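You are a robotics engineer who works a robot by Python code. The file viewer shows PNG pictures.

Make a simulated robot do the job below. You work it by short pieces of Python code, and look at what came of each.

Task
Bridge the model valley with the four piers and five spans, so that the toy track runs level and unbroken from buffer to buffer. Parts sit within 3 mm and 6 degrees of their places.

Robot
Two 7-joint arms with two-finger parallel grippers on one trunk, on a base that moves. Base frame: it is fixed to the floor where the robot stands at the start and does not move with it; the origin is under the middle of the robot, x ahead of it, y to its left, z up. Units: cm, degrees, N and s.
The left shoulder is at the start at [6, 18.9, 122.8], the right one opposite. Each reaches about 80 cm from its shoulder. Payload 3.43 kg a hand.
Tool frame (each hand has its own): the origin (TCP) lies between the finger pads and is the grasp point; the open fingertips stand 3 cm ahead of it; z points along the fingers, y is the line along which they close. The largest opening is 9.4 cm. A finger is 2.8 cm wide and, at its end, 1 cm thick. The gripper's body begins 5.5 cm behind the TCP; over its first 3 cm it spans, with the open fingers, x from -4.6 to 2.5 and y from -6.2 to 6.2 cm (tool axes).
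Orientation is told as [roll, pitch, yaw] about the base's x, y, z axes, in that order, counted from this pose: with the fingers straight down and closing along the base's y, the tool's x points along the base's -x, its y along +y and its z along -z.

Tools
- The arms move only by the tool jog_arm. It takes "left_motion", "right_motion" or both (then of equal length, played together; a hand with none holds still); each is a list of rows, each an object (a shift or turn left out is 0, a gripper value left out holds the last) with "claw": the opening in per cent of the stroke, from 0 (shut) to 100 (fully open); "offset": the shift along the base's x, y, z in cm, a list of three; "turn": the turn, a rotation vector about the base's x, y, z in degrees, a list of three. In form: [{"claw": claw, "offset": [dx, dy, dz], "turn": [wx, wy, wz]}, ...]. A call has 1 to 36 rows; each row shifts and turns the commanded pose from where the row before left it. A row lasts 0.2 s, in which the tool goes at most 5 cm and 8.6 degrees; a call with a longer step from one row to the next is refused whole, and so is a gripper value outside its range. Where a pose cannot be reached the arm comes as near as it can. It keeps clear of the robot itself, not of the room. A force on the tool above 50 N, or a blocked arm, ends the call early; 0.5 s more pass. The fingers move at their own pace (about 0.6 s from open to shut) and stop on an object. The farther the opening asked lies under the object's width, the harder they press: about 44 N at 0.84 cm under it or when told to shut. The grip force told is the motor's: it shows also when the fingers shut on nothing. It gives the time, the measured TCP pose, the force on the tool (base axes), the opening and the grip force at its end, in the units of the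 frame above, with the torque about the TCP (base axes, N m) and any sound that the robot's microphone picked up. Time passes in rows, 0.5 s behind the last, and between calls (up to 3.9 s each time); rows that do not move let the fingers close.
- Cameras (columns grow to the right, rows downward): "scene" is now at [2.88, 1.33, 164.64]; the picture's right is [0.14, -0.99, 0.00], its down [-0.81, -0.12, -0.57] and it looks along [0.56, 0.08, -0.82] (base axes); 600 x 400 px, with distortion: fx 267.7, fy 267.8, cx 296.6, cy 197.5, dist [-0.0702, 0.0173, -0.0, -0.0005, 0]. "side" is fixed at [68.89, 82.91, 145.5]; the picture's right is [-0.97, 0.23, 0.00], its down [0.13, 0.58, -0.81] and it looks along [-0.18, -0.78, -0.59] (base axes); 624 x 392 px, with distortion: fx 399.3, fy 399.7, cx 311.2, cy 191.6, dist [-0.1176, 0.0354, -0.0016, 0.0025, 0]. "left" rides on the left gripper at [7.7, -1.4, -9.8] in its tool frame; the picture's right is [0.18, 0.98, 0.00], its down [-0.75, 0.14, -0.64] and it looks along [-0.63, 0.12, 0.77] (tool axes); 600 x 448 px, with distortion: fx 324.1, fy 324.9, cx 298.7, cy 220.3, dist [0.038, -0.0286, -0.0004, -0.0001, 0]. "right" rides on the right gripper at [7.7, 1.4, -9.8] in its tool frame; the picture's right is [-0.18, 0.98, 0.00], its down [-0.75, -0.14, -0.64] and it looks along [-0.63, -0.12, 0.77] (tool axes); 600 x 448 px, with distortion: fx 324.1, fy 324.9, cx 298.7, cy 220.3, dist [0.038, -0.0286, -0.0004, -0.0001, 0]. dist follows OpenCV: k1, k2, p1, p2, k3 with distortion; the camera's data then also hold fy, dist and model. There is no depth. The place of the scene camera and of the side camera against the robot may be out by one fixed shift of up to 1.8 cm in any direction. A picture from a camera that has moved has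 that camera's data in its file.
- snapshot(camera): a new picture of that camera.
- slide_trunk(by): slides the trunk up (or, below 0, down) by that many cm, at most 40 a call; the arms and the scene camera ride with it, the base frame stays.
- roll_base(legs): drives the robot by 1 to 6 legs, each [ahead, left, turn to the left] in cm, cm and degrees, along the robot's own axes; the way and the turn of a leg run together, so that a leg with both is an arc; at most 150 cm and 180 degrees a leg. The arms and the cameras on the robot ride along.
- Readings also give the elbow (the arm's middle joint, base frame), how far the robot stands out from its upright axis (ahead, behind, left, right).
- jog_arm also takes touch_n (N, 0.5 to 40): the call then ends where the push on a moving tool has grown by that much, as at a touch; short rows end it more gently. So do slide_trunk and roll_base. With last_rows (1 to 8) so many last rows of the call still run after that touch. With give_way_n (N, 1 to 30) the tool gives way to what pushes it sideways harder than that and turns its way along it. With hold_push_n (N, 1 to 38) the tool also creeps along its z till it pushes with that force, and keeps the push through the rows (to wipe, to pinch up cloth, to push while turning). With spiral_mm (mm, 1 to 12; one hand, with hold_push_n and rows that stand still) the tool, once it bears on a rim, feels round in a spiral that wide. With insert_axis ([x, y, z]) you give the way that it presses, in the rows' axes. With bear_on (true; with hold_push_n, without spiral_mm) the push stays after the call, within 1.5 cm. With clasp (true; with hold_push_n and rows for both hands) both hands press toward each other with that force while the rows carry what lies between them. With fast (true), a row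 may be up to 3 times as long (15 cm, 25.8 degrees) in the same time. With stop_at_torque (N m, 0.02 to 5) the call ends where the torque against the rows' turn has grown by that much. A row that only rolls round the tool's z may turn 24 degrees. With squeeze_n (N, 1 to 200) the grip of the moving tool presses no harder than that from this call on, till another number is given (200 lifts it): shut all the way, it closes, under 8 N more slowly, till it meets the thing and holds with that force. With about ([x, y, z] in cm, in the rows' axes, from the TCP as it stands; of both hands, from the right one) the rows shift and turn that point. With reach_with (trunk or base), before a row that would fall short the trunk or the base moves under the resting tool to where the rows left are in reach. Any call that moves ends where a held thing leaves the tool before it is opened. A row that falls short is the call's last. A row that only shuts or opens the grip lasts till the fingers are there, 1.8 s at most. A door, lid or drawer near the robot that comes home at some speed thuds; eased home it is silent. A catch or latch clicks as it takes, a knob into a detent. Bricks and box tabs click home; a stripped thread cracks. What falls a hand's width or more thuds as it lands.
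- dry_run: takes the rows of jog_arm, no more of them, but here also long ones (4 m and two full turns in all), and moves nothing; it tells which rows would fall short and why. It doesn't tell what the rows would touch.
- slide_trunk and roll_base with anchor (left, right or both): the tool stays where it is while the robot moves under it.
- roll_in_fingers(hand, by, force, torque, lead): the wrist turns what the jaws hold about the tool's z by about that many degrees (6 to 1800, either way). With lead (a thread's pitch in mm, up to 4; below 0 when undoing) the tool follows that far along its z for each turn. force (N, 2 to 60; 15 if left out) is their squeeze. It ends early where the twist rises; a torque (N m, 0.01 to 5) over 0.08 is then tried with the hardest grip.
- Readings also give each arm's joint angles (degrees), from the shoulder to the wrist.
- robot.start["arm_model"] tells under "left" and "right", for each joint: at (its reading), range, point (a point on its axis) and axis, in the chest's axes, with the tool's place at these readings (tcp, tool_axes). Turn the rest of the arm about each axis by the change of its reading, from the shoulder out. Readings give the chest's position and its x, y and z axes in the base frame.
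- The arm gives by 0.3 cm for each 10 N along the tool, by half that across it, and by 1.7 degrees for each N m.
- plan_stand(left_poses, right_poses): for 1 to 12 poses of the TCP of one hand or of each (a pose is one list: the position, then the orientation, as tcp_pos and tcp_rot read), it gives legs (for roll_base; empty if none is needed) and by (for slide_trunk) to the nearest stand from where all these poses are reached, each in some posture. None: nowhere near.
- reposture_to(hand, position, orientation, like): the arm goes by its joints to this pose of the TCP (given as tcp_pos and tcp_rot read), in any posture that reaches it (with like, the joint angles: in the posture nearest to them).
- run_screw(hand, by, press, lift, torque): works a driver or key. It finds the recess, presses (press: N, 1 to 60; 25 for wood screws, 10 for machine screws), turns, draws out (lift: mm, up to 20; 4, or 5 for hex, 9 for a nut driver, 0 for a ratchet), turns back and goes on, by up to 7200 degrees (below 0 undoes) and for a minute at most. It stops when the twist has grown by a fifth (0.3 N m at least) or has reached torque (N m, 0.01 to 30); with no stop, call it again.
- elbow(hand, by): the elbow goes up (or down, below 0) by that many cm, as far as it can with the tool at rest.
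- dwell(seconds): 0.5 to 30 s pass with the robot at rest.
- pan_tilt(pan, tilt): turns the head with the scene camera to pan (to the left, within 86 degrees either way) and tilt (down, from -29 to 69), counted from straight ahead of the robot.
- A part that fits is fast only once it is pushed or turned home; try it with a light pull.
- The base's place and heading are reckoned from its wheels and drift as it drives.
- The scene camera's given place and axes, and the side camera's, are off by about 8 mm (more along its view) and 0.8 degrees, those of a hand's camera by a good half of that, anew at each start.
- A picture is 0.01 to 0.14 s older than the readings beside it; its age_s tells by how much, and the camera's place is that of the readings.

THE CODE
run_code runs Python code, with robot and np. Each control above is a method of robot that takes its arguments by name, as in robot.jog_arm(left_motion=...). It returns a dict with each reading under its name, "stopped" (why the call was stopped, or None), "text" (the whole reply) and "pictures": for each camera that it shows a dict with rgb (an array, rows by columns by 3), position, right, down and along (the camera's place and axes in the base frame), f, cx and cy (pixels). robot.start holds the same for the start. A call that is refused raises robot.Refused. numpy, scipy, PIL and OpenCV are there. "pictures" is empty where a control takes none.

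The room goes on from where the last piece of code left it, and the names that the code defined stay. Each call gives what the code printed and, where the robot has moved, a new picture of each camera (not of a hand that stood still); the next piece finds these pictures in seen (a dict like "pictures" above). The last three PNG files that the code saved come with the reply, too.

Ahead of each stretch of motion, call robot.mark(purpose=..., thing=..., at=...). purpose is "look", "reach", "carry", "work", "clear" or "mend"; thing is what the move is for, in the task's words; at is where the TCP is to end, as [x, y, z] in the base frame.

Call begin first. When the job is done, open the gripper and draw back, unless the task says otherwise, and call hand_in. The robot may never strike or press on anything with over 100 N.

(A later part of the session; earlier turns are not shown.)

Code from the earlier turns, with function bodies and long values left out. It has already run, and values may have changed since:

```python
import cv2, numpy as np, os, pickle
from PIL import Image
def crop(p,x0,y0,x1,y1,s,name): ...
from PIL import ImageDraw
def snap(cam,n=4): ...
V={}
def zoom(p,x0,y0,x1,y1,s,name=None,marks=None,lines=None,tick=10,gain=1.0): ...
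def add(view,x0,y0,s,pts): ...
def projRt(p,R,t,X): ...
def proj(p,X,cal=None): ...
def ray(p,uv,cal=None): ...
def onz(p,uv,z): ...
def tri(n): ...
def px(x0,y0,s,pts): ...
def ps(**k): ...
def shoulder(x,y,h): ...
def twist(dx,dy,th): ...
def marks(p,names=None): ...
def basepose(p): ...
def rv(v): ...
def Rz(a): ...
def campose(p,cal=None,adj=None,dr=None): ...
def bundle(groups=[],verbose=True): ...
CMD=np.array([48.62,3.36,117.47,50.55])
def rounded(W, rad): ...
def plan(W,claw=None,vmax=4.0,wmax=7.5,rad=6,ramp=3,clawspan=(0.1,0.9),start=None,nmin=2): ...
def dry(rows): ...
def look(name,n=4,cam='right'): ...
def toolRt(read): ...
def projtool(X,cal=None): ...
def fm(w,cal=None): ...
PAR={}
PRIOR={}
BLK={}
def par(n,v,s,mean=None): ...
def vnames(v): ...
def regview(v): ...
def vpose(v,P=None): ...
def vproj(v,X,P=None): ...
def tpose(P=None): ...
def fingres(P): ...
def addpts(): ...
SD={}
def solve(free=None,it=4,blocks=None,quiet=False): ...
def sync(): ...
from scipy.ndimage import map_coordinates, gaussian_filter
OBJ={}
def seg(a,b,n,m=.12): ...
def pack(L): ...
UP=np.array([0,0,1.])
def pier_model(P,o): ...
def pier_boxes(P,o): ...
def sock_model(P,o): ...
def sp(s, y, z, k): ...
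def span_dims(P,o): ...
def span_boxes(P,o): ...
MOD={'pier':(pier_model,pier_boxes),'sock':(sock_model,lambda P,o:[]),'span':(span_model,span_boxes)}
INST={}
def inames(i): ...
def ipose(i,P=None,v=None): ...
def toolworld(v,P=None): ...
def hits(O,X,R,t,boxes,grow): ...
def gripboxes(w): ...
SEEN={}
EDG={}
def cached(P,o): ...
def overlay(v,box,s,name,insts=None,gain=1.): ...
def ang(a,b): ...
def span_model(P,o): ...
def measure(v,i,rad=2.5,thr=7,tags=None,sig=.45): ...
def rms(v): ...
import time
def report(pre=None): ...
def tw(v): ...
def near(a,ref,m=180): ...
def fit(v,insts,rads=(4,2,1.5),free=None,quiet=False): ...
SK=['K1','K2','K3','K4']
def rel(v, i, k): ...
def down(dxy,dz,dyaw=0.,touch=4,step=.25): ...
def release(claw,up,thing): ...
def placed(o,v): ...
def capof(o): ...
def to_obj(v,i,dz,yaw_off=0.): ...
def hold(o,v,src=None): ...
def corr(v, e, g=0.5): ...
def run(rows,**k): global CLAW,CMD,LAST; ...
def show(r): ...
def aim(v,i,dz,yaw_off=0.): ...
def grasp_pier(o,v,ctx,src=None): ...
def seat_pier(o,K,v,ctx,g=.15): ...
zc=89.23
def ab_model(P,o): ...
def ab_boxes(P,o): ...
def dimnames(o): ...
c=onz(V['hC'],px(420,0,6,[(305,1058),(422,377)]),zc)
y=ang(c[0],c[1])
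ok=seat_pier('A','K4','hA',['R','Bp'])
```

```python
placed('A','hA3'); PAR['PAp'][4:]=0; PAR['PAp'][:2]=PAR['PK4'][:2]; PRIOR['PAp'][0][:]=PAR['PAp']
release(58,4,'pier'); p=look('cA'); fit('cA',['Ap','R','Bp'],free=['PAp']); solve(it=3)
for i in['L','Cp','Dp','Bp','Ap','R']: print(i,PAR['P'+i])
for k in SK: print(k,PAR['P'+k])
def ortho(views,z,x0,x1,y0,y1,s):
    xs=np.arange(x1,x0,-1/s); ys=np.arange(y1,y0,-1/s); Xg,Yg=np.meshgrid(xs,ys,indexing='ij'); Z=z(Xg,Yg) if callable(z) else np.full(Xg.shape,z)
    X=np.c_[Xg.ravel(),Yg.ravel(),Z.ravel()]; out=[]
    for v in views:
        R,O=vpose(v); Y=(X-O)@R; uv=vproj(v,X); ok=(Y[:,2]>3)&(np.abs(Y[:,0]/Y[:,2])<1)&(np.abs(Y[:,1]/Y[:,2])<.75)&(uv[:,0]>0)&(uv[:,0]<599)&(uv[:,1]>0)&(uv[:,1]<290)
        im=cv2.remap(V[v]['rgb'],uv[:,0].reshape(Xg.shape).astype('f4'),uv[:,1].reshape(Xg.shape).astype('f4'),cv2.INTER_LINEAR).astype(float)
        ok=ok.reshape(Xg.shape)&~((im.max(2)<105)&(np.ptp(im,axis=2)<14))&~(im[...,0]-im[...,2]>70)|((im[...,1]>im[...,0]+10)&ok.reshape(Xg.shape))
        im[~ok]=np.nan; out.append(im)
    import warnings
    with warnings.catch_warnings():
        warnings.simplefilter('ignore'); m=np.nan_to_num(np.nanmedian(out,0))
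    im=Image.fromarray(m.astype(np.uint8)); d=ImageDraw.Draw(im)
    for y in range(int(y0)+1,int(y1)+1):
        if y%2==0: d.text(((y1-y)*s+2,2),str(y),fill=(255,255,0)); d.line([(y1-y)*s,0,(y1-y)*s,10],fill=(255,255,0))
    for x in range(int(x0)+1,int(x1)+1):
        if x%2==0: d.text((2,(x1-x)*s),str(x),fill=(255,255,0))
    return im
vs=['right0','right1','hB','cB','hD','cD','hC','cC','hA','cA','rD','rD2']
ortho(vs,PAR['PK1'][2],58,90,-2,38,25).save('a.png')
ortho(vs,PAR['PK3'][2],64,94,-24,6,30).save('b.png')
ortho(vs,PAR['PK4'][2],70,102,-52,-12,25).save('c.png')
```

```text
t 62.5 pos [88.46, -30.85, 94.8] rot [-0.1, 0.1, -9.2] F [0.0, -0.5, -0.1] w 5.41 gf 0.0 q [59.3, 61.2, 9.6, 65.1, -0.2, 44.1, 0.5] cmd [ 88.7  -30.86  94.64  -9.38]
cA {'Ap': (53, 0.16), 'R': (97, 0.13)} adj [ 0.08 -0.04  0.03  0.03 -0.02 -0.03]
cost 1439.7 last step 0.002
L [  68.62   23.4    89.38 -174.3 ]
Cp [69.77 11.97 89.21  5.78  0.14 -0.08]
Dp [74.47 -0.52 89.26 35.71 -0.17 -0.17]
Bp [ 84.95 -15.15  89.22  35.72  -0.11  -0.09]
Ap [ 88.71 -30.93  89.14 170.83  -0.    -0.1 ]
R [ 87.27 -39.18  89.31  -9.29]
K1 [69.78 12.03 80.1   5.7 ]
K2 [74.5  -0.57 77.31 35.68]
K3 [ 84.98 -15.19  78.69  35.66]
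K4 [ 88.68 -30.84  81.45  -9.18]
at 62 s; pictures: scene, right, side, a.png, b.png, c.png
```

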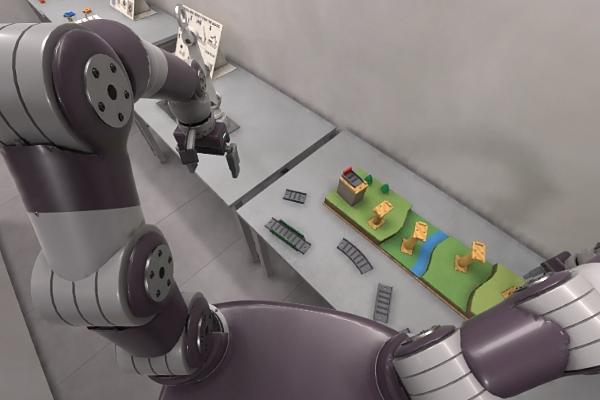

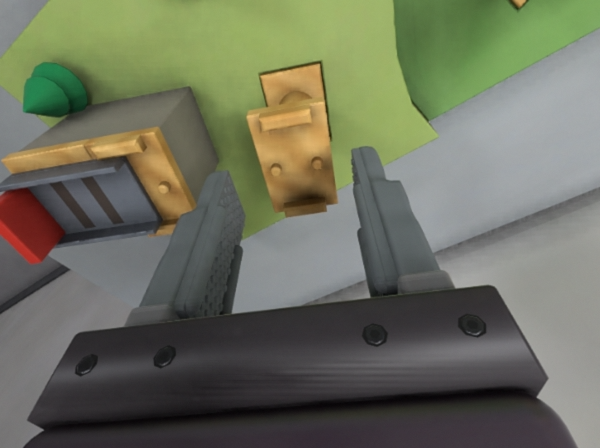

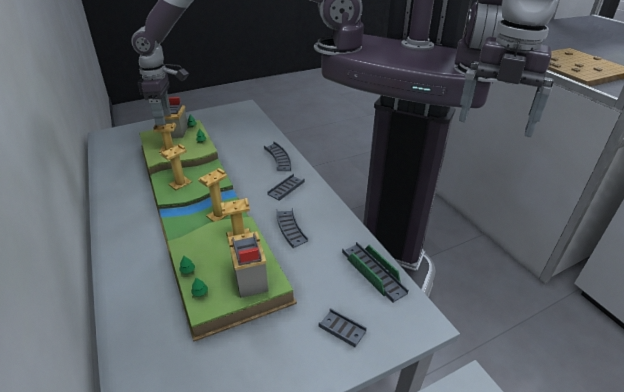

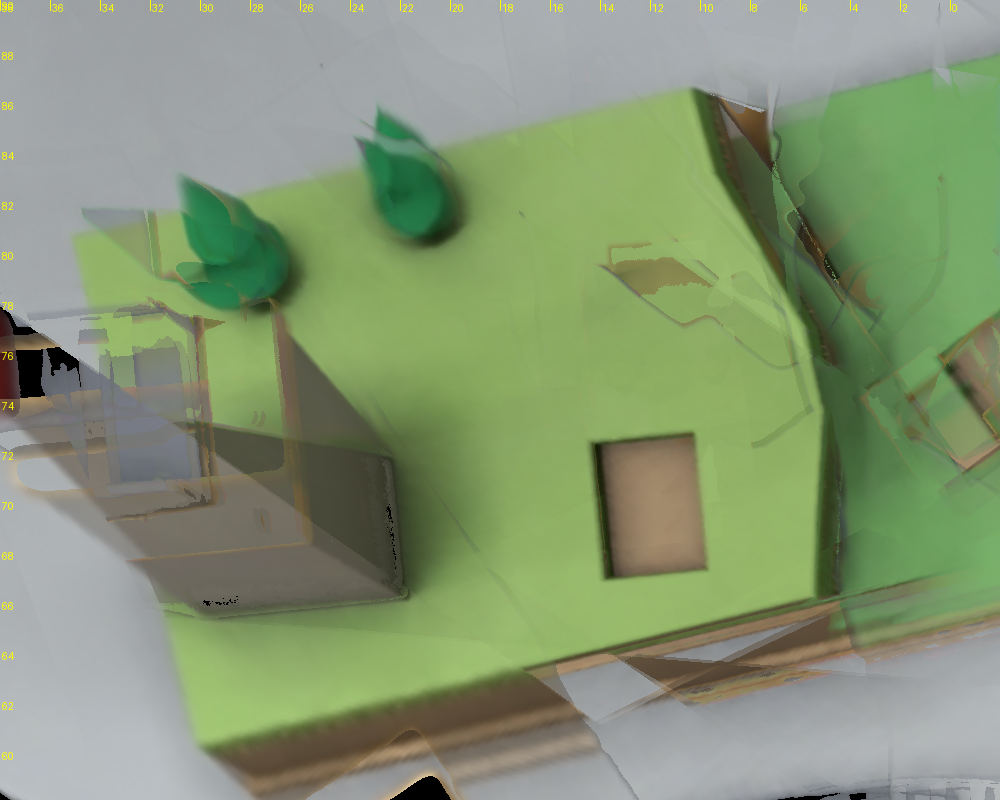

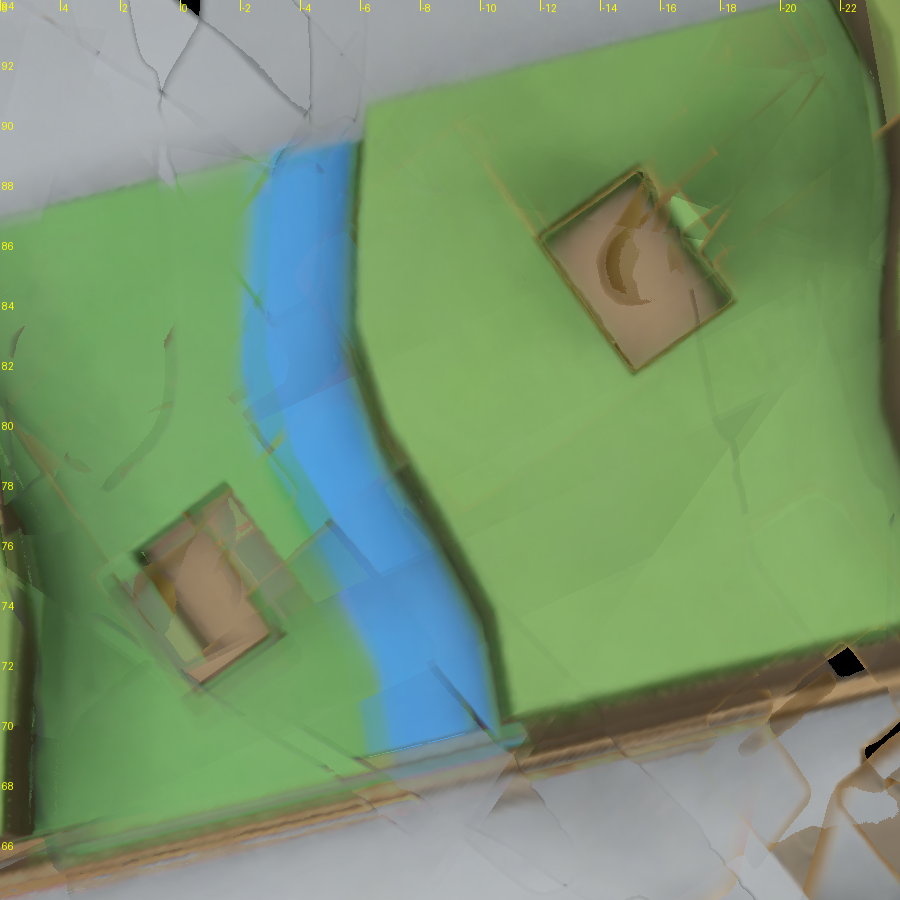

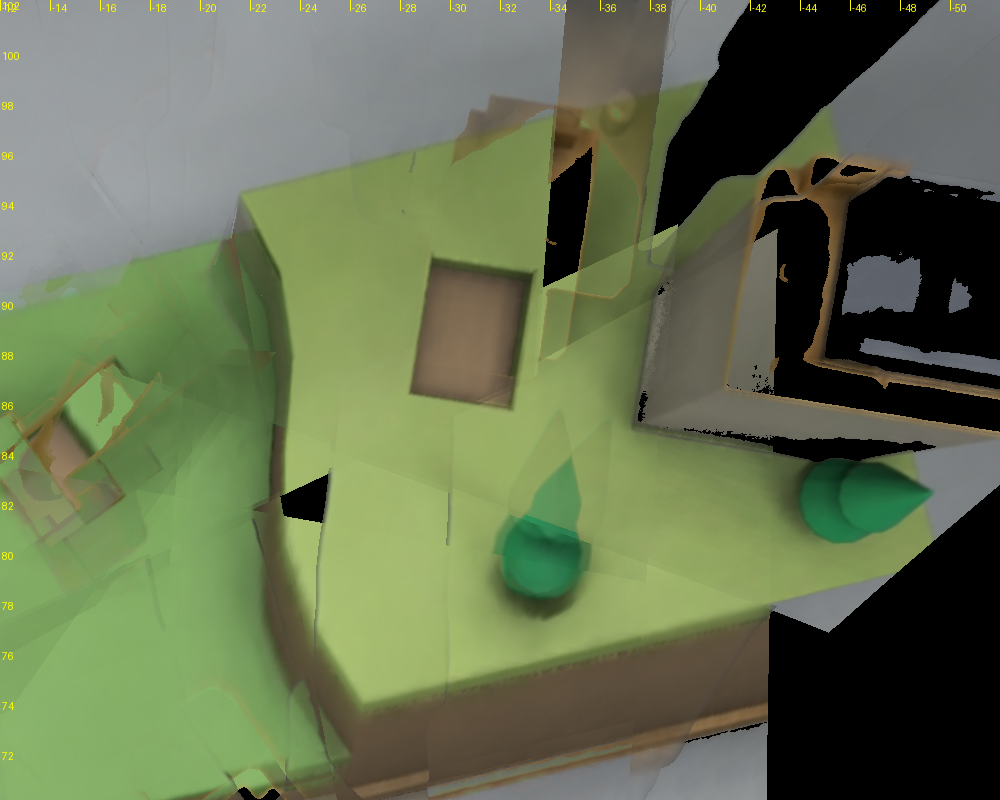

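```python
o0=np.array([60.16,30.04,0]); th=13.55
def tob(p): return (np.c_[np.array(p,float)[:,:2],np.zeros(len(p))]-o0)@Rz(th)
us=np.linspace(0,21,7)
def poly(pts):
    q=tob(pts); q=q[np.argsort(q[:,0])]; return np.interp(us,q[:,0],q[:,1])
b1=poly([(90-r/25,38-c/25) for c,r in[(815,596),(816,500),(822,410),(805,327),(765,250),(718,175),(690,88)]])
b3=poly([(94-r/30,6-c/30) for c,r in[(511,717),(493,608),(445,520),(392,432),(360,325),(360,215),(367,101)]])
b4=poly([(102-r/25,-12-c/25) for c,r in[(362,702),(315,625),(286,535),(287,445),(293,355),(281,268),(241,192)]])
rvr=poly(onz(V['right1'],px(0,0,6,[(941,603),(907,720),(915,830),(937,965),(922,1065),(820,1198)]),77.3)); rvr=b3+np.median(rvr-b3)
print(b1,b3,b4,rvr,tob([(80.2,-49.4),(97.4,-45.2),(80.56,35)]))
par('tb',np.r_[b1,rvr,b3,b4],.3); par('tz',[80.1,77.31,78.69,81.45,21.,-82.],[.1,.1,.1,.1,.2,.3])
def ter_model(P,o):
    B=P['tb'].reshape(4,7); z1,z2,z3,z4,W,E=P['tz']; u=np.linspace(0,W,7); L=[]; X=np.array([1.,0,0]); Y=np.array([0,1.,0])
    for b,z,s in zip(B,(z1,z2,z3,z4),(-1,-1,1,1)):
        for j in range(6): L.append((*seg([u[j],b[j],z],[u[j+1],b[j+1],z],4,.16),UP,s*Y,'ter'))
    for j,s in((0,-1),(6,1)):
        for a,b,z,n in((0,B[0,j],z1,14),(B[0,j]-1.5,B[1,j],z2,6),(B[2,j],B[3,j]+1.5,z3,8),(B[3,j],E,z4,14)):
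            if z==z2 and j==0: continue
            L.append((*seg([u[j],a,z],[u[j],b,z],n,.05),UP,s*X,'ter'))
    L.append((*seg([0,0,z1],[W,0,z1],10,.05),UP,Y,'ter')); L.append((*seg([0,E,z4],[W,E,z4],10,.05),UP,-Y,'ter'))
    return pack(L)
TREES=[tob([p])[0]+[0,0,z] for p,z in[((81.5,21.1),80.1),((78.9,27.7),80.1),((79.3,-33.4),81.45),((82.2,-45.2),81.45)]]
def ter_boxes(P,o): return [(t+[-1.7,-1.7,0],t+[1.7,1.7,2.8]) for t in TREES]+[(t+[-.9,-.9,0],t+[.9,.9,5]) for t in TREES]
MOD['ter']=(ter_model,ter_boxes); OBJ['G']=dict(type='ter'); INST['G']=('G','free'); par('PG',[o0[0],o0[1],0,th],[.3,.3,1e-3,.5])
def dimnames(o):
    t=OBJ[o]['type']; return {'pier':['dpier','H'+o],'sock':['dsock'],'span':['dspan','L'+o],'ab':['dpier','dspan','dab','H'+o],'ter':['tb','tz']}.get(t,[])
BLK['zlev']=(['tz']+['P'+k for k in SK],lambda P:(P['tz'][:4]-np.array([P['P'+k][2] for k in SK]))/.02)
BLK['caplev']=(['PL','PR','PAp','PBp','PCp','PDp'],lambda P:(lambda z:(z-z.mean())/.02)(np.array([P['P'+i][2] for i in['L','R','Ap','Bp','Cp','Dp']])))
def measure(v,i,rad=2.5,thr=7,tags=None,sig=.45):
    p=V[v]; o,kind=INST[i]; X,T,N1,N2,tag=MOD[OBJ[o]['type']][0](PAR,o); R,t=ipose(i,PAR,v)
    Xw=X@R.T+t; Tw=T@R.T; Rc,O=vpose(v); dv=O-Xw; dist=np.linalg.norm(dv,axis=1); dv/=dist[:,None]
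    c1=((N1@R.T)*dv).sum(1); c2=((N2@R.T)*dv).sum(1); pp=p['f']/dist
    ok=(np.maximum(c1,c2)>.03)&((Xw-O)@Rc[:,2]>3)
    ok&=~(np.isin(tag,['capLb','capSb','base'])&(c2<.03))
    ok&=~(np.isin(tag,['capL','capS'])&(c2>-.02)&(c2*.6*pp<3.))
    ok&=~(np.isin(tag,['railT','railB','railIt','railIb'])&(c2*.8*pp<2.5))
    ok&=~(np.isin(tag,['railT','railIt'])&(c1*.28*pp<2.2))
    ok&=~(np.isin(tag,['end'])&(c2>0)&(c2*.3*pp<2.))
    ok&=~(np.isin(tag,['hole'])&(c2*.3*pp<1.2))
    ok&=~(np.isin(tag,['slpE'])&(pp<11))
    if tags: ok&=np.isin(tag,tags)
    Y=(Xw-O)@Rc; ok&=(np.abs(Y[:,0]/Y[:,2])<1.15)&(np.abs(Y[:,1]/Y[:,2])<.9)
    uv=projRt(p,Rc,O,Xw); d=projRt(p,Rc,O,Xw+.02*Tw)-uv; d/=np.linalg.norm(d,axis=1)[:,None]+1e-12; n=np.c_[-d[:,1],d[:,0]]
    s2=np.sign(((projRt(p,Rc,O,Xw+.03*N2@R.T)-uv)*n).sum(1))
    h,w=p['rgb'].shape[:2]; ok&=(uv[:,0]>4)&(uv[:,0]<w-5)&(uv[:,1]>4)&(uv[:,1]<h-5)
    for j in SEEN[v]+p.get('occ',[]):
        oj=INST[j][0]; Rj,tj=ipose(j,PAR,v); ok&=~hits(O,Xw,Rj,tj,MOD[OBJ[oj]['type']][1](PAR,oj),(-.02 if OBJ[o]['type']!='span' else -.05) if j==i and i!='G' else .15)
    if p['cam']=='right':
        Ru,tu=toolworld(v); ok&=~hits(O,Xw,Ru,tu,gripboxes(p.get('read',{}).get('right_gripper_width',9.41)),.08)
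    img=p['rgb'].astype(float); s=np.arange(-rad-1,rad+1.01,.25); keep=[];M=[]
    for k in np.where(ok)[0]:
        g=uv[k][None,None]+s[:,None,None]*n[k]+np.array([-1,0,1.])[None,:,None]*d[k]*(.4 if tag[k] in('hole','slpE','peg') else 1)
        pr=np.stack([map_coordinates(img[...,c],[g[...,1],g[...,0]],order=1).mean(1) for c in range(3)],1)
        gr=(pr[6:]-pr[:-6])/1.5; ss=s[3:-3]; tg=tag[k]; lum=gr.sum(1)/1.7; wood=gr[:,0]-gr[:,2]
        if tg=='rim': m=-s2[k]*(gr[:,1]*1.6-gr[:,0]*.9)
        elif tg=='ter':
            m=-s2[k]*(gr[:,1]-gr[:,2]*.8+gr[:,0]*.25); cin=pr[0 if s2[k]>0 else -1]
            if not cin[1]>cin[2]*1.25 or not cin[1]>cin[0]*1.02: continue
        elif tg=='base': m=s2[k]*(gr[:,1]-gr[:,2])*1.5
        elif tg in('slp','slpE'): m=s2[k]*lum
        elif tg in('footL','footS'): m=-s2[k]*(gr[:,0]*1.2-gr[:,2]*.9)
        elif tg in('capL','capS'): m=-s2[k]*(wood if c2[k]<=0 else lum)
        elif tg in('capLb','capSb'): m=-s2[k]*wood
        elif tg in('railT','railIt','hole','peg'): m=-s2[k]*lum
        elif tg in('railB','railIb'): m=s2[k]*lum
        elif tg=='end' and c2[k]>0: m=-s2[k]*lum
        else: m=np.linalg.norm(gr,axis=1)
        m=np.convolve(m,[.25,.5,.25],'same')
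        pk=[a for a in range(1,len(m)-1) if m[a]>=m[a-1] and m[a]>m[a+1] and m[a]>thr and abs(ss[a])<=rad]
        if not pk: continue
        a=max(pk,key=lambda a:m[a]*np.exp(-.5*(ss[a]/rad)**2))
        lo=max(a-4,0);hi=min(a+5,len(m)); wv=np.maximum(m[lo:hi]-.7*m[a],0); e=(wv*ss[lo:hi]).sum()/wv.sum()
        keep.append(k); M.append(uv[k]+e*n[k])
    key='e_%s_%s'%(v,i)
    if len(keep)<3: BLK.pop(key,None); EDG.pop((v,i),None); return 0
    keep=np.array(keep); M=np.array(M); nn=n[keep]; EDG[(v,i)]=(keep,M,nn,tag[keep])
    def f(P):
        X=cached(P,o)[keep]; R,t=ipose(i,P,v); return ((vproj(v,X@R.T+t,P)-M)*nn).sum(1)/sig
    BLK[key]=(vnames(v)+inames(i),f); return len(keep)
GV=['right0','right1','hB','hB2','hB3','cB','rD','rD2','rD3','hD','hD2','hD4','cD','hC','hC2','hC3','cC','rA','hA','hA2','hA3','cA','rB','rC']
for v in GV:
    SEEN[v]+=['G']; V[v]['occ']=[j for j in('L','R') if j not in SEEN[v]]
t0=time.time()
for rad in(4,2):
    for v in GV: measure(v,'G',rad)
    solve(free=['tb','tz','PG'],it=2)
for v in SEEN:
    for i in SEEN[v]: measure(v,i,1.5)
solve(it=3); print(time.time()-t0)
for v in GV: print(v,rms(v),PAR['adj_'+v])
report(('cal_r','d','zt','H','L','t','PG'))
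for i in['L','Cp','Dp','Bp','Ap','R']+SK: print(i,PAR['P'+i])
overlay('cD',(0,0,600,300),3,'a.png')
```

```text
[-25.36 -26.23 -27.3  -27.49 -26.65 -25.52 -25.26] [-42.26 -42.51 -41.64 -40.61 -40.45 -41.29 -42.36] [-58.17 -57.09 -56.81 -57.58 -58.65 -59.06 -58.27] [-38.21 -38.46 -37.59 -36.57 -36.4  -37.24 -38.32] [[  0.87 -81.92   0.  ]
 [ 18.58 -81.87   0.  ]
 [ 20.99   0.04   0.  ]]
cost 501.9 last step 0.049
cost 380.9 last step 0.002
cost 1687.7 last step 0.022
6.607805967330933
right0 {'A': (63, 0.38), 'B': (65, 0.46), 'C': (62, 0.45), 'D': (64, 0.4), 'K2': (44, 0.16), 'K3': (27, 0.14), 'S2': (46, 0.09), 'SG': (38, 0.12), 'C1': (15, 0.18), 'C2': (55, 0.12), 'G': (82, 0.26)} [-0.04  0.02 -0.01 -0.01 -0.13 -0.  ]
right1 {'A': (63, 0.43), 'B': (57, 0.18), 'C': (18, 0.1), 'D': (33, 0.17), 'K1': (44, 0.16), 'K2': (44, 0.16), 'K3': (44, 0.14), 'S2': (22, 0.15), 'SG': (70, 0.1), 'C1': (54, 0.14), 'L': (63, 0.31), 'G': (107, 0.18)} [ 0.01 -0.    0.03  0.09 -0.11 -0.05]
hB {'Bh': (48, 0.2), 'K3': (14, 0.35), 'K2': (31, 0.14), 'K4': (36, 0.18), 'G': (77, 0.23)} [-0.03  0.   -0.03  0.   -0.03 -0.12]
hB2 {'Bh': (48, 0.2), 'K2': (31, 0.12), 'K4': (26, 0.18), 'G': (68, 0.23)} [-0.03 -0.11 -0.    0.02 -0.02  0.02]
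hB3 {'Bh': (48, 0.18), 'K2': (26, 0.15), 'K4': (22, 0.22), 'G': (64, 0.22), 'K3': (24, 0.73)} [-0.04  0.05 -0.11  0.05 -0.03 -0.09]
cB {'Bp': (55, 0.2), 'K2': (32, 0.1), 'K4': (38, 0.16), 'G': (73, 0.24)} [-0.01 -0.09 -0.02 -0.07 -0.03 -0.04]
rD {'D2': (46, 0.17), 'Bp': (16, 0.11), 'K4': (44, 0.22), 'S2': (59, 0.18), 'C1': (29, 0.09), 'G': (44, 0.31)} [ 0.07 -0.03  0.04 -0.05  0.03 -0.01]
rD2 {'D2': (52, 0.25), 'K4': (13, 0.15), 'S2': (89, 0.14), 'C1': (23, 0.2), 'C2': (13, 0.09), 'G': (17, 0.36), 'Bp': (9, 0.07)} [-0.05  0.01  0.02 -0.05  0.04 -0.01]
rD3 {'D2': (54, 0.27), 'S2': (92, 0.16), 'C1': (13, 0.47), 'C2': (15, 0.21), 'G': (7, 0.25)} [ 0.04  0.16 -0.06  0.12  0.14 -0.01]
hD {'Dh': (47, 0.29), 'K2': (24, 0.29), 'K1': (44, 0.1), 'Bp': (52, 0.16), 'G': (57, 0.16)} [ 0.01  0.01 -0.1  -0.07 -0.03  0.03]
hD2 {'Dh': (47, 0.2), 'K1': (44, 0.14), 'Bp': (44, 0.11), 'G': (52, 0.12)} [ 0.05 -0.01  0.12 -0.04 -0.01  0.04]
hD4 {'Dh': (47, 0.21), 'K1': (44, 0.15), 'Bp': (38, 0.12), 'G': (52, 0.12)} [-0.11  0.15  0.01  0.    0.02  0.02]
cD {'Dp': (56, 0.26), 'Bp': (52, 0.12), 'K1': (44, 0.13), 'G': (68, 0.22)} [-0.06  0.    0.03 -0.07 -0.12 -0.04]
hC {'Ch': (46, 0.31), 'K1': (14, 0.18), 'Dp': (68, 0.19), 'L': (75, 0.21), 'G': (51, 0.13)} [-0.04  0.05 -0.03  0.02 -0.01  0.  ]
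hC2 {'Ch': (45, 0.3), 'Dp': (71, 0.28), 'L': (53, 0.27), 'G': (46, 0.15)} [ 0.01 -0.1   0.1   0.04  0.01 -0.02]
hC3 {'Ch': (45, 0.34), 'Dp': (69, 0.26), 'L': (47, 0.34), 'G': (48, 0.26)} [-0.03 -0.09  0.05  0.03  0.12  0.04]
cC {'Cp': (53, 0.19), 'Dp': (61, 0.23), 'Bp': (21, 0.25), 'L': (69, 0.21), 'G': (62, 0.22)} [-0.08  0.01 -0.08  0.01 -0.02  0.04]
rA {'A': (54, 0.2), 'C1': (52, 0.26), 'SG': (38, 0.16), 'L': (13, 0.17), 'G': (8, 0.2)} [-0.02 -0.01 -0.02  0.03  0.07  0.04]
hA {'Ah': (43, 0.19), 'K4': (14, 0.14), 'R': (97, 0.11), 'G': (23, 0.15)} [ 0.01  0.01 -0.03 -0.06  0.05 -0.01]
hA2 {'Ah': (42, 0.12), 'K4': (5, 0.42), 'R': (88, 0.15), 'Bp': (4, 0.17), 'G': (19, 0.21)} [ 0.02  0.06  0.   -0.    0.02 -0.11]
hA3 {'Ah': (41, 0.14), 'R': (86, 0.19), 'Bp': (3, 0.1), 'G': (17, 0.18)} [ 0.09 -0.03  0.01  0.05  0.08  0.01]
cA {'Ap': (53, 0.17), 'R': (97, 0.13), 'G': (25, 0.14)} [ 0.03  0.01  0.06  0.05 -0.02 -0.07]
rB {'A': (25, 0.29), 'B': (61, 0.23), 'K1': (17, 0.14), 'S1': (8, 0.23), 'SG': (64, 0.14), 'C1': (85, 0.14), 'G': (10, 0.1)} [ 0.03 -0.01  0.06  0.12 -0.06  0.09]
rC {'C': (55, 0.28), 'C1': (71, 0.2), 'SG': (11, 0.17), 'K1': (16, 0.12), 'G': (10, 0.08)} [ 0.12 -0.01 -0.04 -0.02  0.03  0.  ]
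cal_right [ 0.25 -0.56 -0.31  0.35  0.02  0.13] [0.02 0.03 0.04 0.03 0.04 0.04]
dr0 [-0.05  0.03  0.7 ] [0.11 0.12 0.09]
dr1 [0. 0. 0.] [0. 0. 0.]
dpier [2.98 1.88 0.67 2.69 2.   0.73] [0.   0.   0.   0.   0.   0.01]
dsock [2.77 2.07 0.5 ] [0.  0.  0.2]
dspan [2.17 0.26 1.35 0.51 0.34 1.7  1.03 0.32] [0.   0.01 0.01 0.01 0.   0.01 0.01 0.01]
zt [75.84] [0.04]
HA [8.37] [0.02]
HB [11.12] [0.02]
HC [9.76] [0.02]
HD [12.54] [0.02]
LS1 [4.26 0.   1.85] [0.02 0.   0.02]
LS2 [5.66 0.   1.67] [0.01 0.   0.  ]
LSG [8.93 0.   1.88] [0.01 0.   0.  ]
LC1 [ 6.73 29.67  1.76] [0.01 0.25 0.  ]
LC2 [ 8.2  45.34  1.95] [0.02 1.26 0.01]
dab [2.44 4.24 0.14 2.85 1.65] [0.01 0.01 0.   0.01 0.02]
HR [7.61] [0.04]
HL [9.03] [0.03]
tb [-25.39 -26.36 -27.47 -27.59 -26.62 -25.53 -25.37 -38.43 -38.66 -37.75 -36.62 -36.38 -37.28 -38.42 -42.44 -42.66 -41.77 -40.65 -40.41 -41.32 -42.48 -58.26
 -56.96 -56.74 -57.57 -58.75 -59.1  -58.28] [0.03 0.03 0.03 0.03 0.03 0.03 0.03 0.04 0.03 0.03 0.03 0.03 0.03 0.04 0.04 0.04 0.03 0.03 0.03 0.04 0.04 0.07 0.09 0.06 0.05 0.05 0.05 0.05]
tz [ 80.09  77.38  78.65  81.43  20.94 -82.01] [0.04 0.04 0.04 0.04 0.02 0.3 ]
PG [60.15 30.11  0.   13.64] [0.04 0.04 0.   0.05]
L [  68.63   23.39   89.32 -174.28]
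Cp [69.76 11.96 89.23  5.78  0.07 -0.09]
Dp [74.47 -0.54 89.25 35.72 -0.15 -0.16]
Bp [ 84.92 -15.16  89.23  35.75  -0.07  -0.13]
Ap [ 88.66 -30.89  89.19 170.79  -0.01  -0.09]
R [ 87.25 -39.17  89.27  -9.31]
K1 [69.77 12.03 80.1   5.72]
K2 [74.51 -0.57 77.29 35.65]
K3 [ 84.94 -15.18  78.72  35.87]
K4 [ 88.64 -30.83  81.45  -9.27]
at 62 s; pictures: a.png
```

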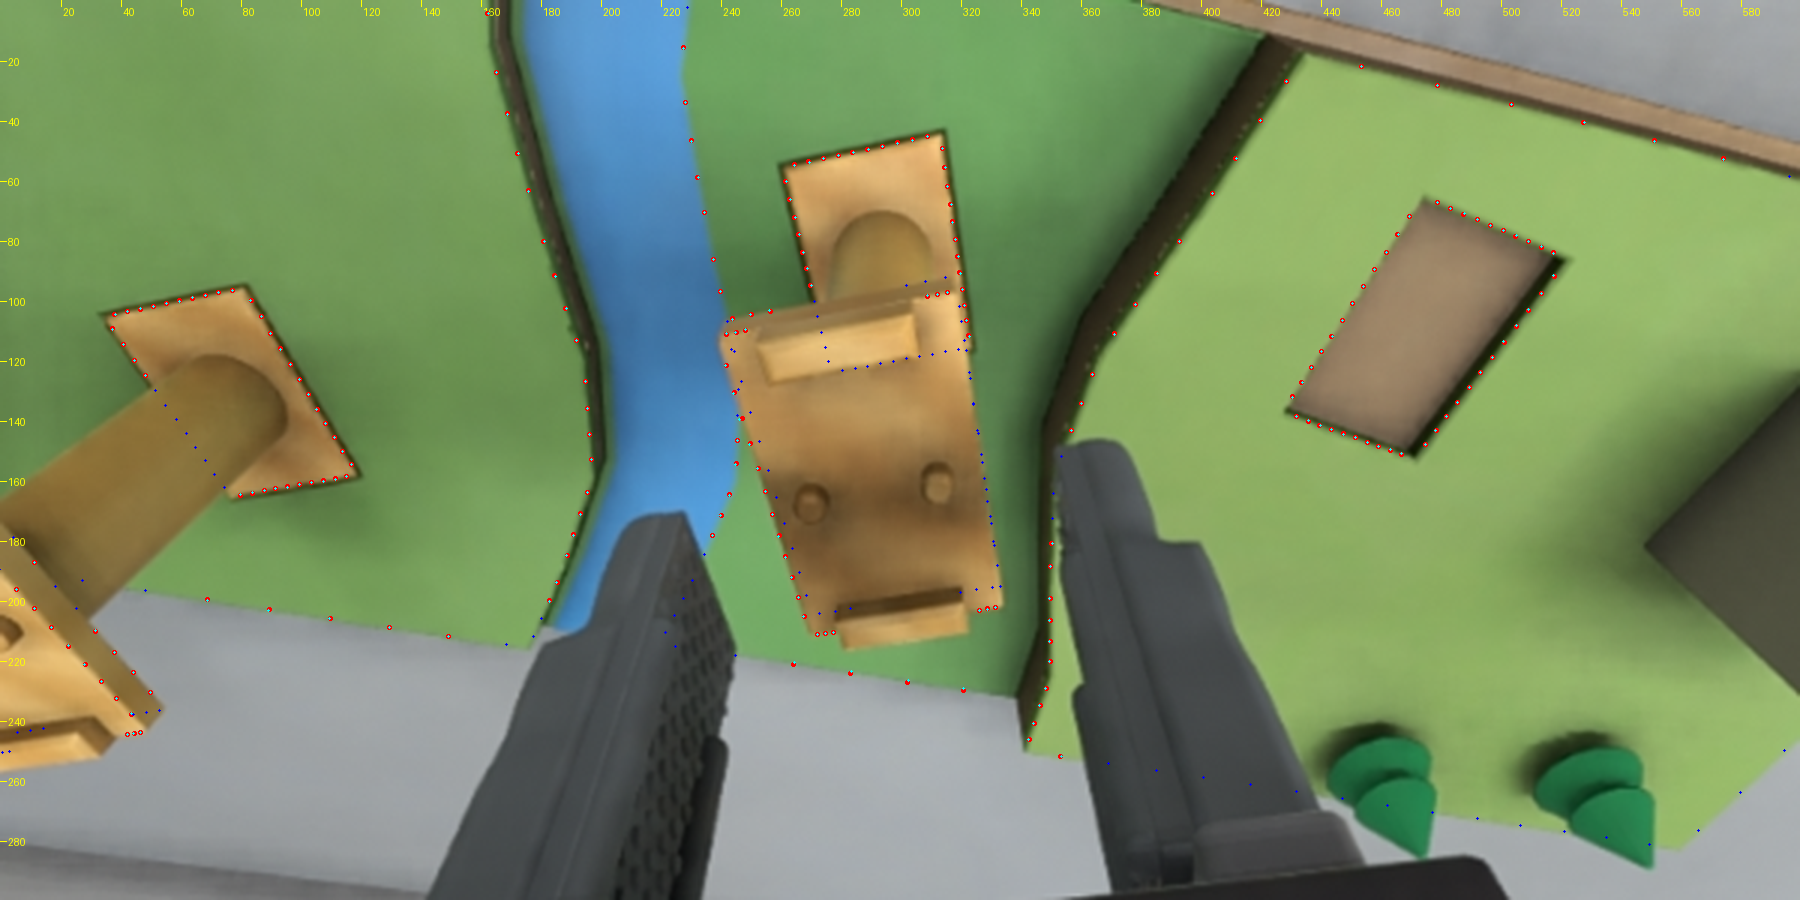

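```python
def pegs(i):
    R,t=ipose(i); return [t+R@[0,s*1.09,0] for s in(1,-1)]
def facing(i,j):
    c=ipose(j)[1]; P=pegs(i)[:1] if i in 'LR' else pegs(i)
    return min(P,key=lambda q:np.linalg.norm(q-c))
GAP=dict(S2=('L','Cp'),C1=('Cp','Dp'),SG=('Dp','Bp'),C2=('Bp','Ap'),S1=('Ap','R'))
def holes(o):
    Lh,k,_=span_dims(PAR,o); return sp([-(Lh-PAR['dspan'][6]),Lh-PAR['dspan'][6]],0,0,k)[0]
for o,(i,j) in GAP.items():
    a,b=facing(i,j),facing(j,i); h=holes(o); print(o,a,b,np.linalg.norm(a-b).round(2),np.linalg.norm(h[0]-h[1]).round(2),round(ang(a,b),2),PAR['P'+o])
t=ipose('C2')[1]; y=PAR['PC2'][2]
robot.mark(purpose='reach',thing='span',at=[float(a) for a in t+[0,0,3.25]])
rows,Q=plan([[70,-29.3,94.6,-50],[t[0],t[1],88,y],[t[0],t[1],t[2]+6.8,y]],claw=68,rad=6)
print(len(rows))
if 'every row' in dry(rows):
    run(rows); p=look('rC2')
```

```text
S2 [68.74 22.31 89.32] [69.65 13.04 89.23] 9.31 9.26 -84.41 [ 54.96 -10.36  40.5 ]
C1 [69.87 10.87 89.23] [73.83  0.35 89.25] 11.24 11.32 -69.38 [57.16  6.86 97.62]
SG [75.1  -1.42 89.26] [ 84.29 -14.28  89.22] 15.8 15.8 -54.46 [ 41.01  25.46 111.05]
C2 [ 85.56 -16.05  89.23] [ 88.84 -29.81  89.19] 14.15 14.07 -76.61 [ 53.95 -27.69 -80.19]
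S1 [ 88.49 -31.96  89.19] [ 87.42 -38.1   89.27] 6.23 6.46 -99.85 [ 52.    38.49 133.1 ]
13
dry: every row is in reach
t 66.1 pos [53.67, -27.66, 82.72] rot [0.1, 0.1, -79.9] F [0.1, -0.5, -0.1] w 6.31 gf 0.1 q [66.9, 40.4, 57.6, 107.8, -0.3, -25.8, 63.8] cmd [ 53.95 -27.69  82.64 -80.19]
at 66 s; pictures: scene, right, side
```

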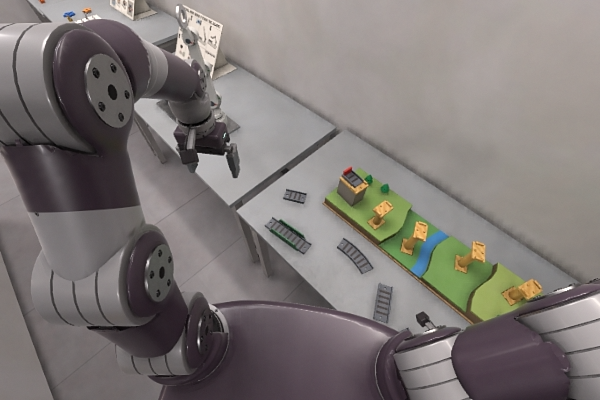

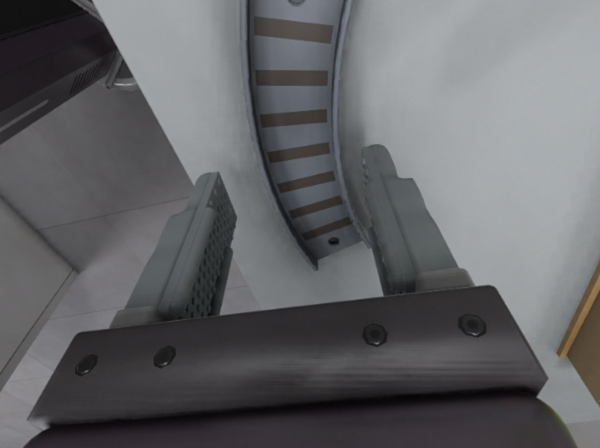

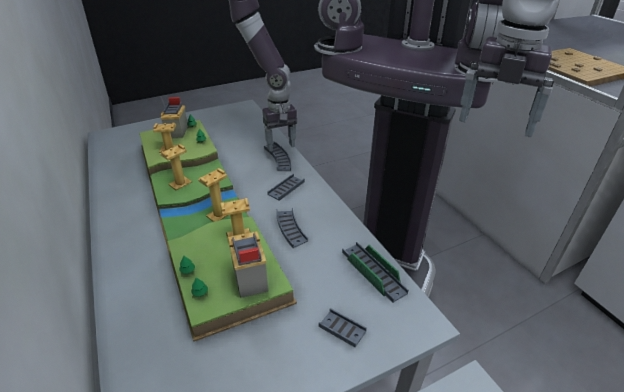

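```python
def drop(v):
    for k in [k for k in BLK if k.startswith('e_%s_'%v)]: BLK.pop(k)
    for k in [k for k in EDG if k[0]==v]: EDG.pop(k)
    SEEN.pop(v,None); PAR.pop('adj_'+v,None); PRIOR.pop('adj_'+v,None)
V['C2_r']=V.pop('rC2'); drop('rC2')
fit('C2_r',['C2'],rads=(6,3,2),free=['PC2','LC2']); solve(it=3)
print(tw('C2_r'),PAR['PC2'],PAR['LC2'],SD['LC2'],PAR['dspan'],to_obj('C2_r','C2',3.25),rms('C2_r'))
overlay('C2_r',(200,0,420,290),5,'a.png',gain=1.3)
```

```text
C2_r {'C2': (97, 0.26)} adj [-0.09  0.16  0.02 -0.07  0.   -0.02]
cost 1686.7 last step 0.004
(array([ 53.75, -27.63,  82.87, -79.9 ]), array([0.11, 0.03])) [ 53.95 -27.71 -80.4 ] [ 8.2  44.91  1.95] [0.02 0.37 0.  ] [2.17 0.26 1.35 0.51 0.34 1.7  1.02 0.32] [ 0.2  -0.08 -3.78 -0.5 ] {'C2': (97, 0.25)}
at 66 s; pictures: a.png
```

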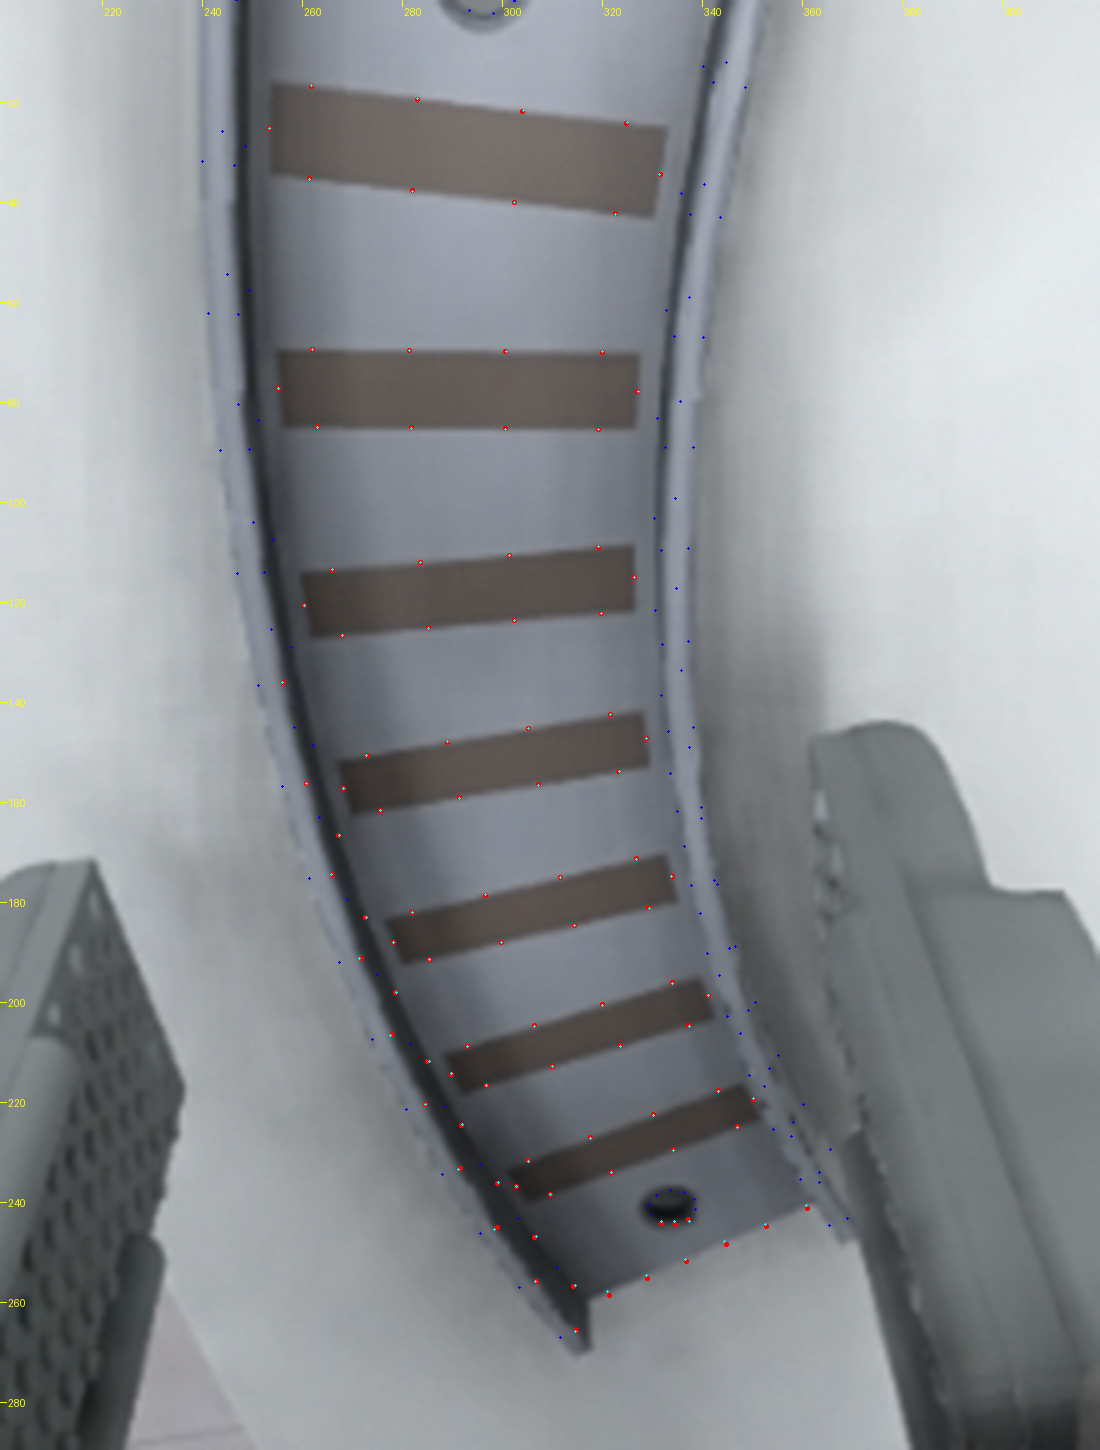

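```python
def slow(d,vmax=1.6):
    rows,Q=plan([CMD+d*[1,1,.5,1],CMD+d*[1,1,.9,1]],vmax=vmax,ramp=1.5)
    return rows+[dict(offset=[0.,0.,float(d[2]*.07)]),dict(offset=[0.,0.,float(d[2]*.03)])]
def grasp_span(o,v,ctx,src=None,dz=3.3,wok=(4.1,4.6),along=0.):
    src=src or o
    T=aim(v,src,dz); T[:3]+=Rz(T[3])@[along,0,0]; d=T-CMD; d[3]+=0.05
    run(slow(d)); v2=o+'_r2'; look(v2); fit(v2,[src]+ctx); solve(it=2,quiet=True)
    d=to_obj(v2,src,dz); dl=Rz(-CMD[3])@d[:3]-[-along,0,0]; print('span - tcp',dl,d[3],tw(v2))
    if len(EDG.get((v2,src),[[]])[0])<30 or abs(dl[1])>.3 or abs(dl[0])>.4 or abs(dl[2])>.3: print('NOT CLOSED'); return False
    r=run([dict(claw=0)],squeeze_n=20)
    g=o+'_g'; look(g); fit(g,ctx) if ctx else (regview(g),SEEN.setdefault(g,[]))
    Ru,tu=toolworld(v2); hold(o,v2,src); PAR['P'+o+'h'][1]=0; PAR['P'+o+'h'][3]=near(0,PAR['P'+o+'h'][3]); print(PAR['P'+o+'h'])
    fit(g,ctx+[o+'h'],rads=(5,3,1.5)); print(PAR['P'+o+'h'],SD['P'+o+'h'])
    return wok[0]<r['right_gripper_width']<wok[1]
ok=grasp_span('C2','C2_r',[]); print(ok)
if ok: overlay('C2_g',(190,0,420,310),4,'a.png',gain=1.3)
```

```text
t 67.3 pos [53.72, -27.76, 79.24] rot [-0.1, 0.1, -80.4] F [-0.4, 1.1, -0.5] w 6.31 gf 0.0 q [67.1, 48.3, 58.4, 100.2, -0.2, -26.7, 64.1] cmd [ 53.95 -27.71  79.14 -80.43]
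C2_r2 {'C2': (107, 0.3)} adj [-0.05  0.07  0.04 -0.02  0.04 -0.01]
span - tcp [ 0.02  0.14 -0.13] -0.021814144401545832 (array([ 53.81, -27.72,  79.27, -80.39]), array([-0.08,  0.08]))
t 69.2 pos [53.8, -27.73, 79.24] rot [-0.3, 0.1, -80.3] F [-0.3, 0.5, 3.5] w 4.33 gf 21.5 q [66.9, 48.3, 58.2, 100.0, 0.0, -26.3, 64.1] cmd [ 53.95 -27.71  79.14 -80.43]
[ 0.03  0.   -3.43  0.    0.08 -0.08]
C2_g {'C2h': (102, 0.31)} adj [0. 0. 0. 0. 0. 0.]
[-0.02 -0.08 -3.42  0.02  0.49 -0.06] [0.01 0.   0.01 0.05 0.24 0.1 ]
True
at 69 s; pictures: scene, right, side, a.png
```

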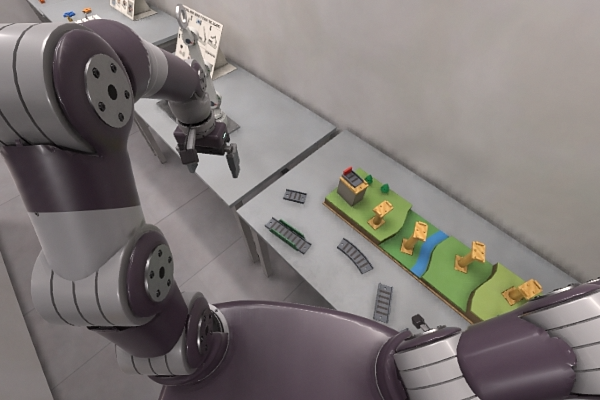

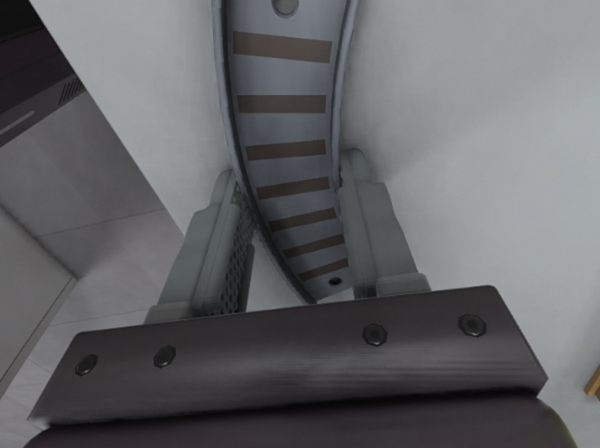

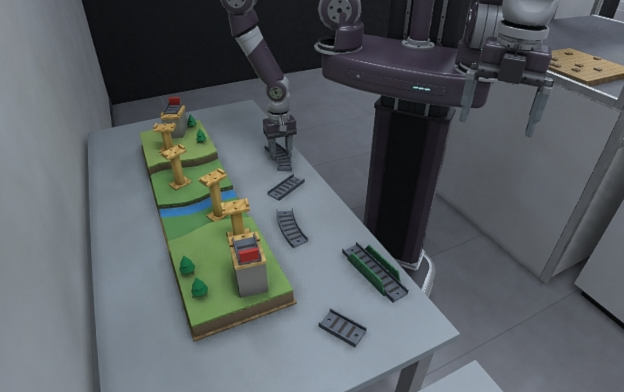

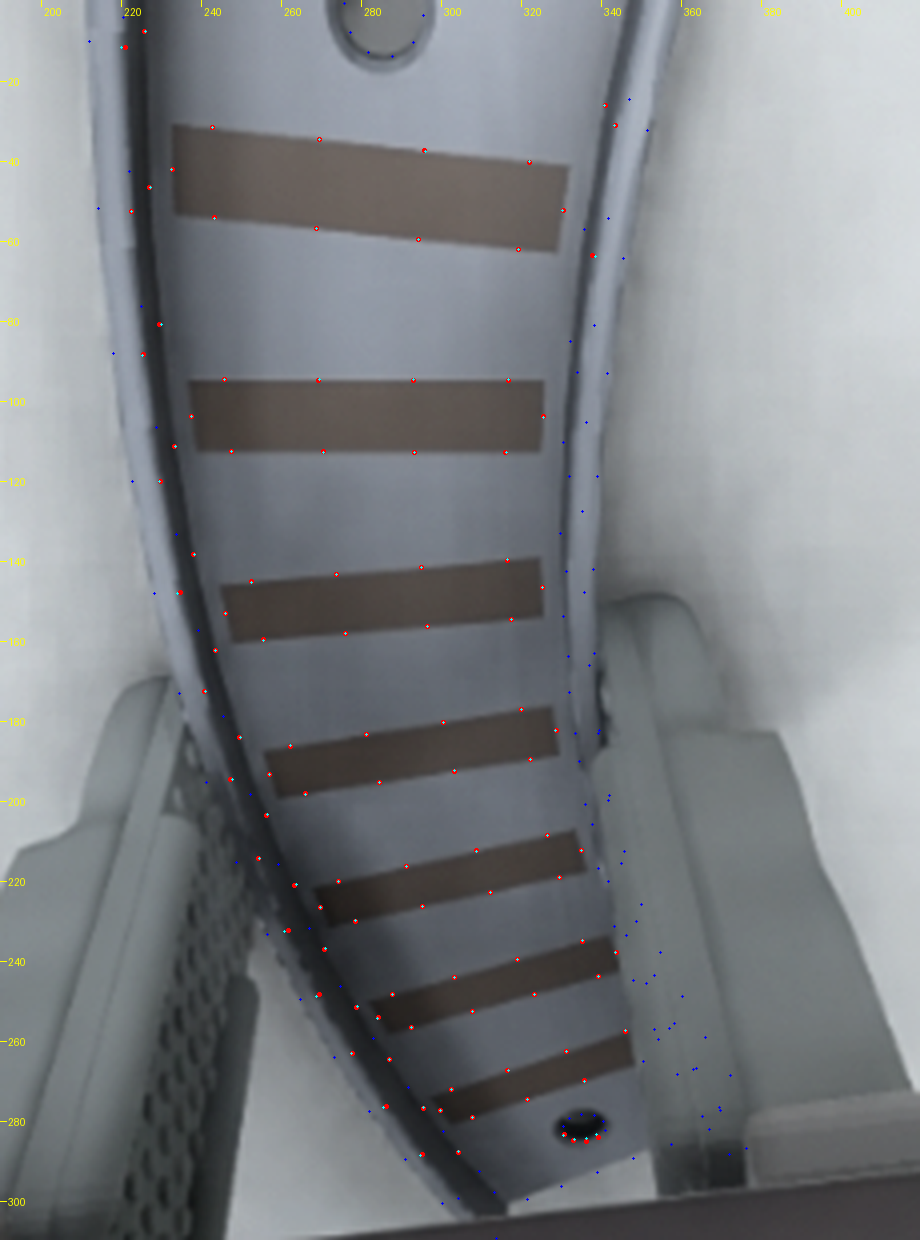

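```python
def span_goal(o,order,yref):
    # tool pose that sets holes[0] on pier order[0] and holes[1] on order[1]
    a,b=facing(order[0],order[1]),facing(order[1],order[0]); q=PAR['P'+o+'h']; R=rv([q[4],q[5],0])@Rz(q[3]); h=holes(o)@R.T+q[:3]
    y=ang(a,b)-ang(h[0],h[1]); y=yref+(y-yref+180)%360-180
    return np.r_[(a+b)/2-Rz(y)@h.mean(0),y]
def span_err(v,o,order):
    a,b=facing(order[0],order[1]),facing(order[1],order[0]); R,t=ipose(o+'h',PAR,v); h=holes(o)@R.T+t; Q=Rz(-ang(a,b))
    dy=near(ang(h[0],h[1])-ang(a,b),0); roll=np.degrees(np.arcsin(R[2,1]))
    print('hole-peg (along,across,up)',Q@(h[0]-a),Q@(h[1]-b),'yaw',round(dy,2),'roll',round(roll,2))
    return h.mean(0)-(a+b)/2,dy,np.array([Q@(h[0]-a),Q@(h[1]-b)])
ORD={'C2':('Ap','Bp')}
G=span_goal('C2',ORD['C2'],103); print(G)
rows,Q=plan([CMD+[0.2,0,7,0],[61,-26.5,96.5,-28],[G[0]-4,G[1]-.6,97.6,G[3]-14],G+[0,0,4.2,0],G+[0,0,2.5,0]],rad=5,wmax=8.2)
print(len(rows)); print(Q[::3])
if len(rows)<=36 and 'every row' in dry(rows):
    robot.mark(purpose='carry',thing='span',at=[float(a) for a in G[:3]])
    run(rows); p=look('C2_h'); STATIC=['G','L','R','Ap','Bp','Cp','Dp']
    fit('C2_h',['C2h']+STATIC); solve(it=2); print(tw('C2_h'),PAR['PC2h'],SD['adj_C2_h']); e,dy,E=span_err('C2_h','C2',ORD['C2'])
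    overlay('C2_h',(0,0,600,310),3,'a.png')
```

```text
[ 88.29 -22.65  92.62 103.39]
26
[[ 53.95 -27.71  79.14 -80.43]
 [ 55.02 -27.55  86.59 -73.54]
 [ 58.24 -26.99  92.33 -49.11]
 [ 61.95 -26.39  95.73 -24.68]
 [ 66.5  -25.73  96.76  -0.26]
 [ 71.35 -25.05  96.99  24.17]
 [ 76.2  -24.38  97.22  48.6 ]
 [ 81.07 -23.7   97.43  73.02]
 [ 86.52 -22.91  97.16  97.17]]
dry: every row is in reach
t 75.3 pos [88.05, -22.79, 95.18] rot [0.1, 0.2, 103.3] F [-0.4, -0.7, 0.0] w 4.32 gf 20.9 q [50.2, 58.0, 12.0, 67.5, -0.1, 42.5, -103.0] cmd [ 88.29 -22.65  95.12 103.39]
C2_h {'C2h': (94, 0.27), 'G': (33, 0.31)} adj [-0.07  0.12  0.   -0.01 -0.    0.12]
cost 1790.0 last step 0.025
(array([ 88.15, -22.71,  95.2 , 103.37]), array([0.06, 0.09])) [-0.02 -0.08 -3.41  0.    0.34 -0.07] [0.06 0.05 0.04 0.08 0.09 0.07]
hole-peg (along,across,up) [0.03 0.16 2.61] [-0.09  0.15  2.57] yaw -0.03 roll 0.4
at 75 s; pictures: scene, right, side, a.png
```

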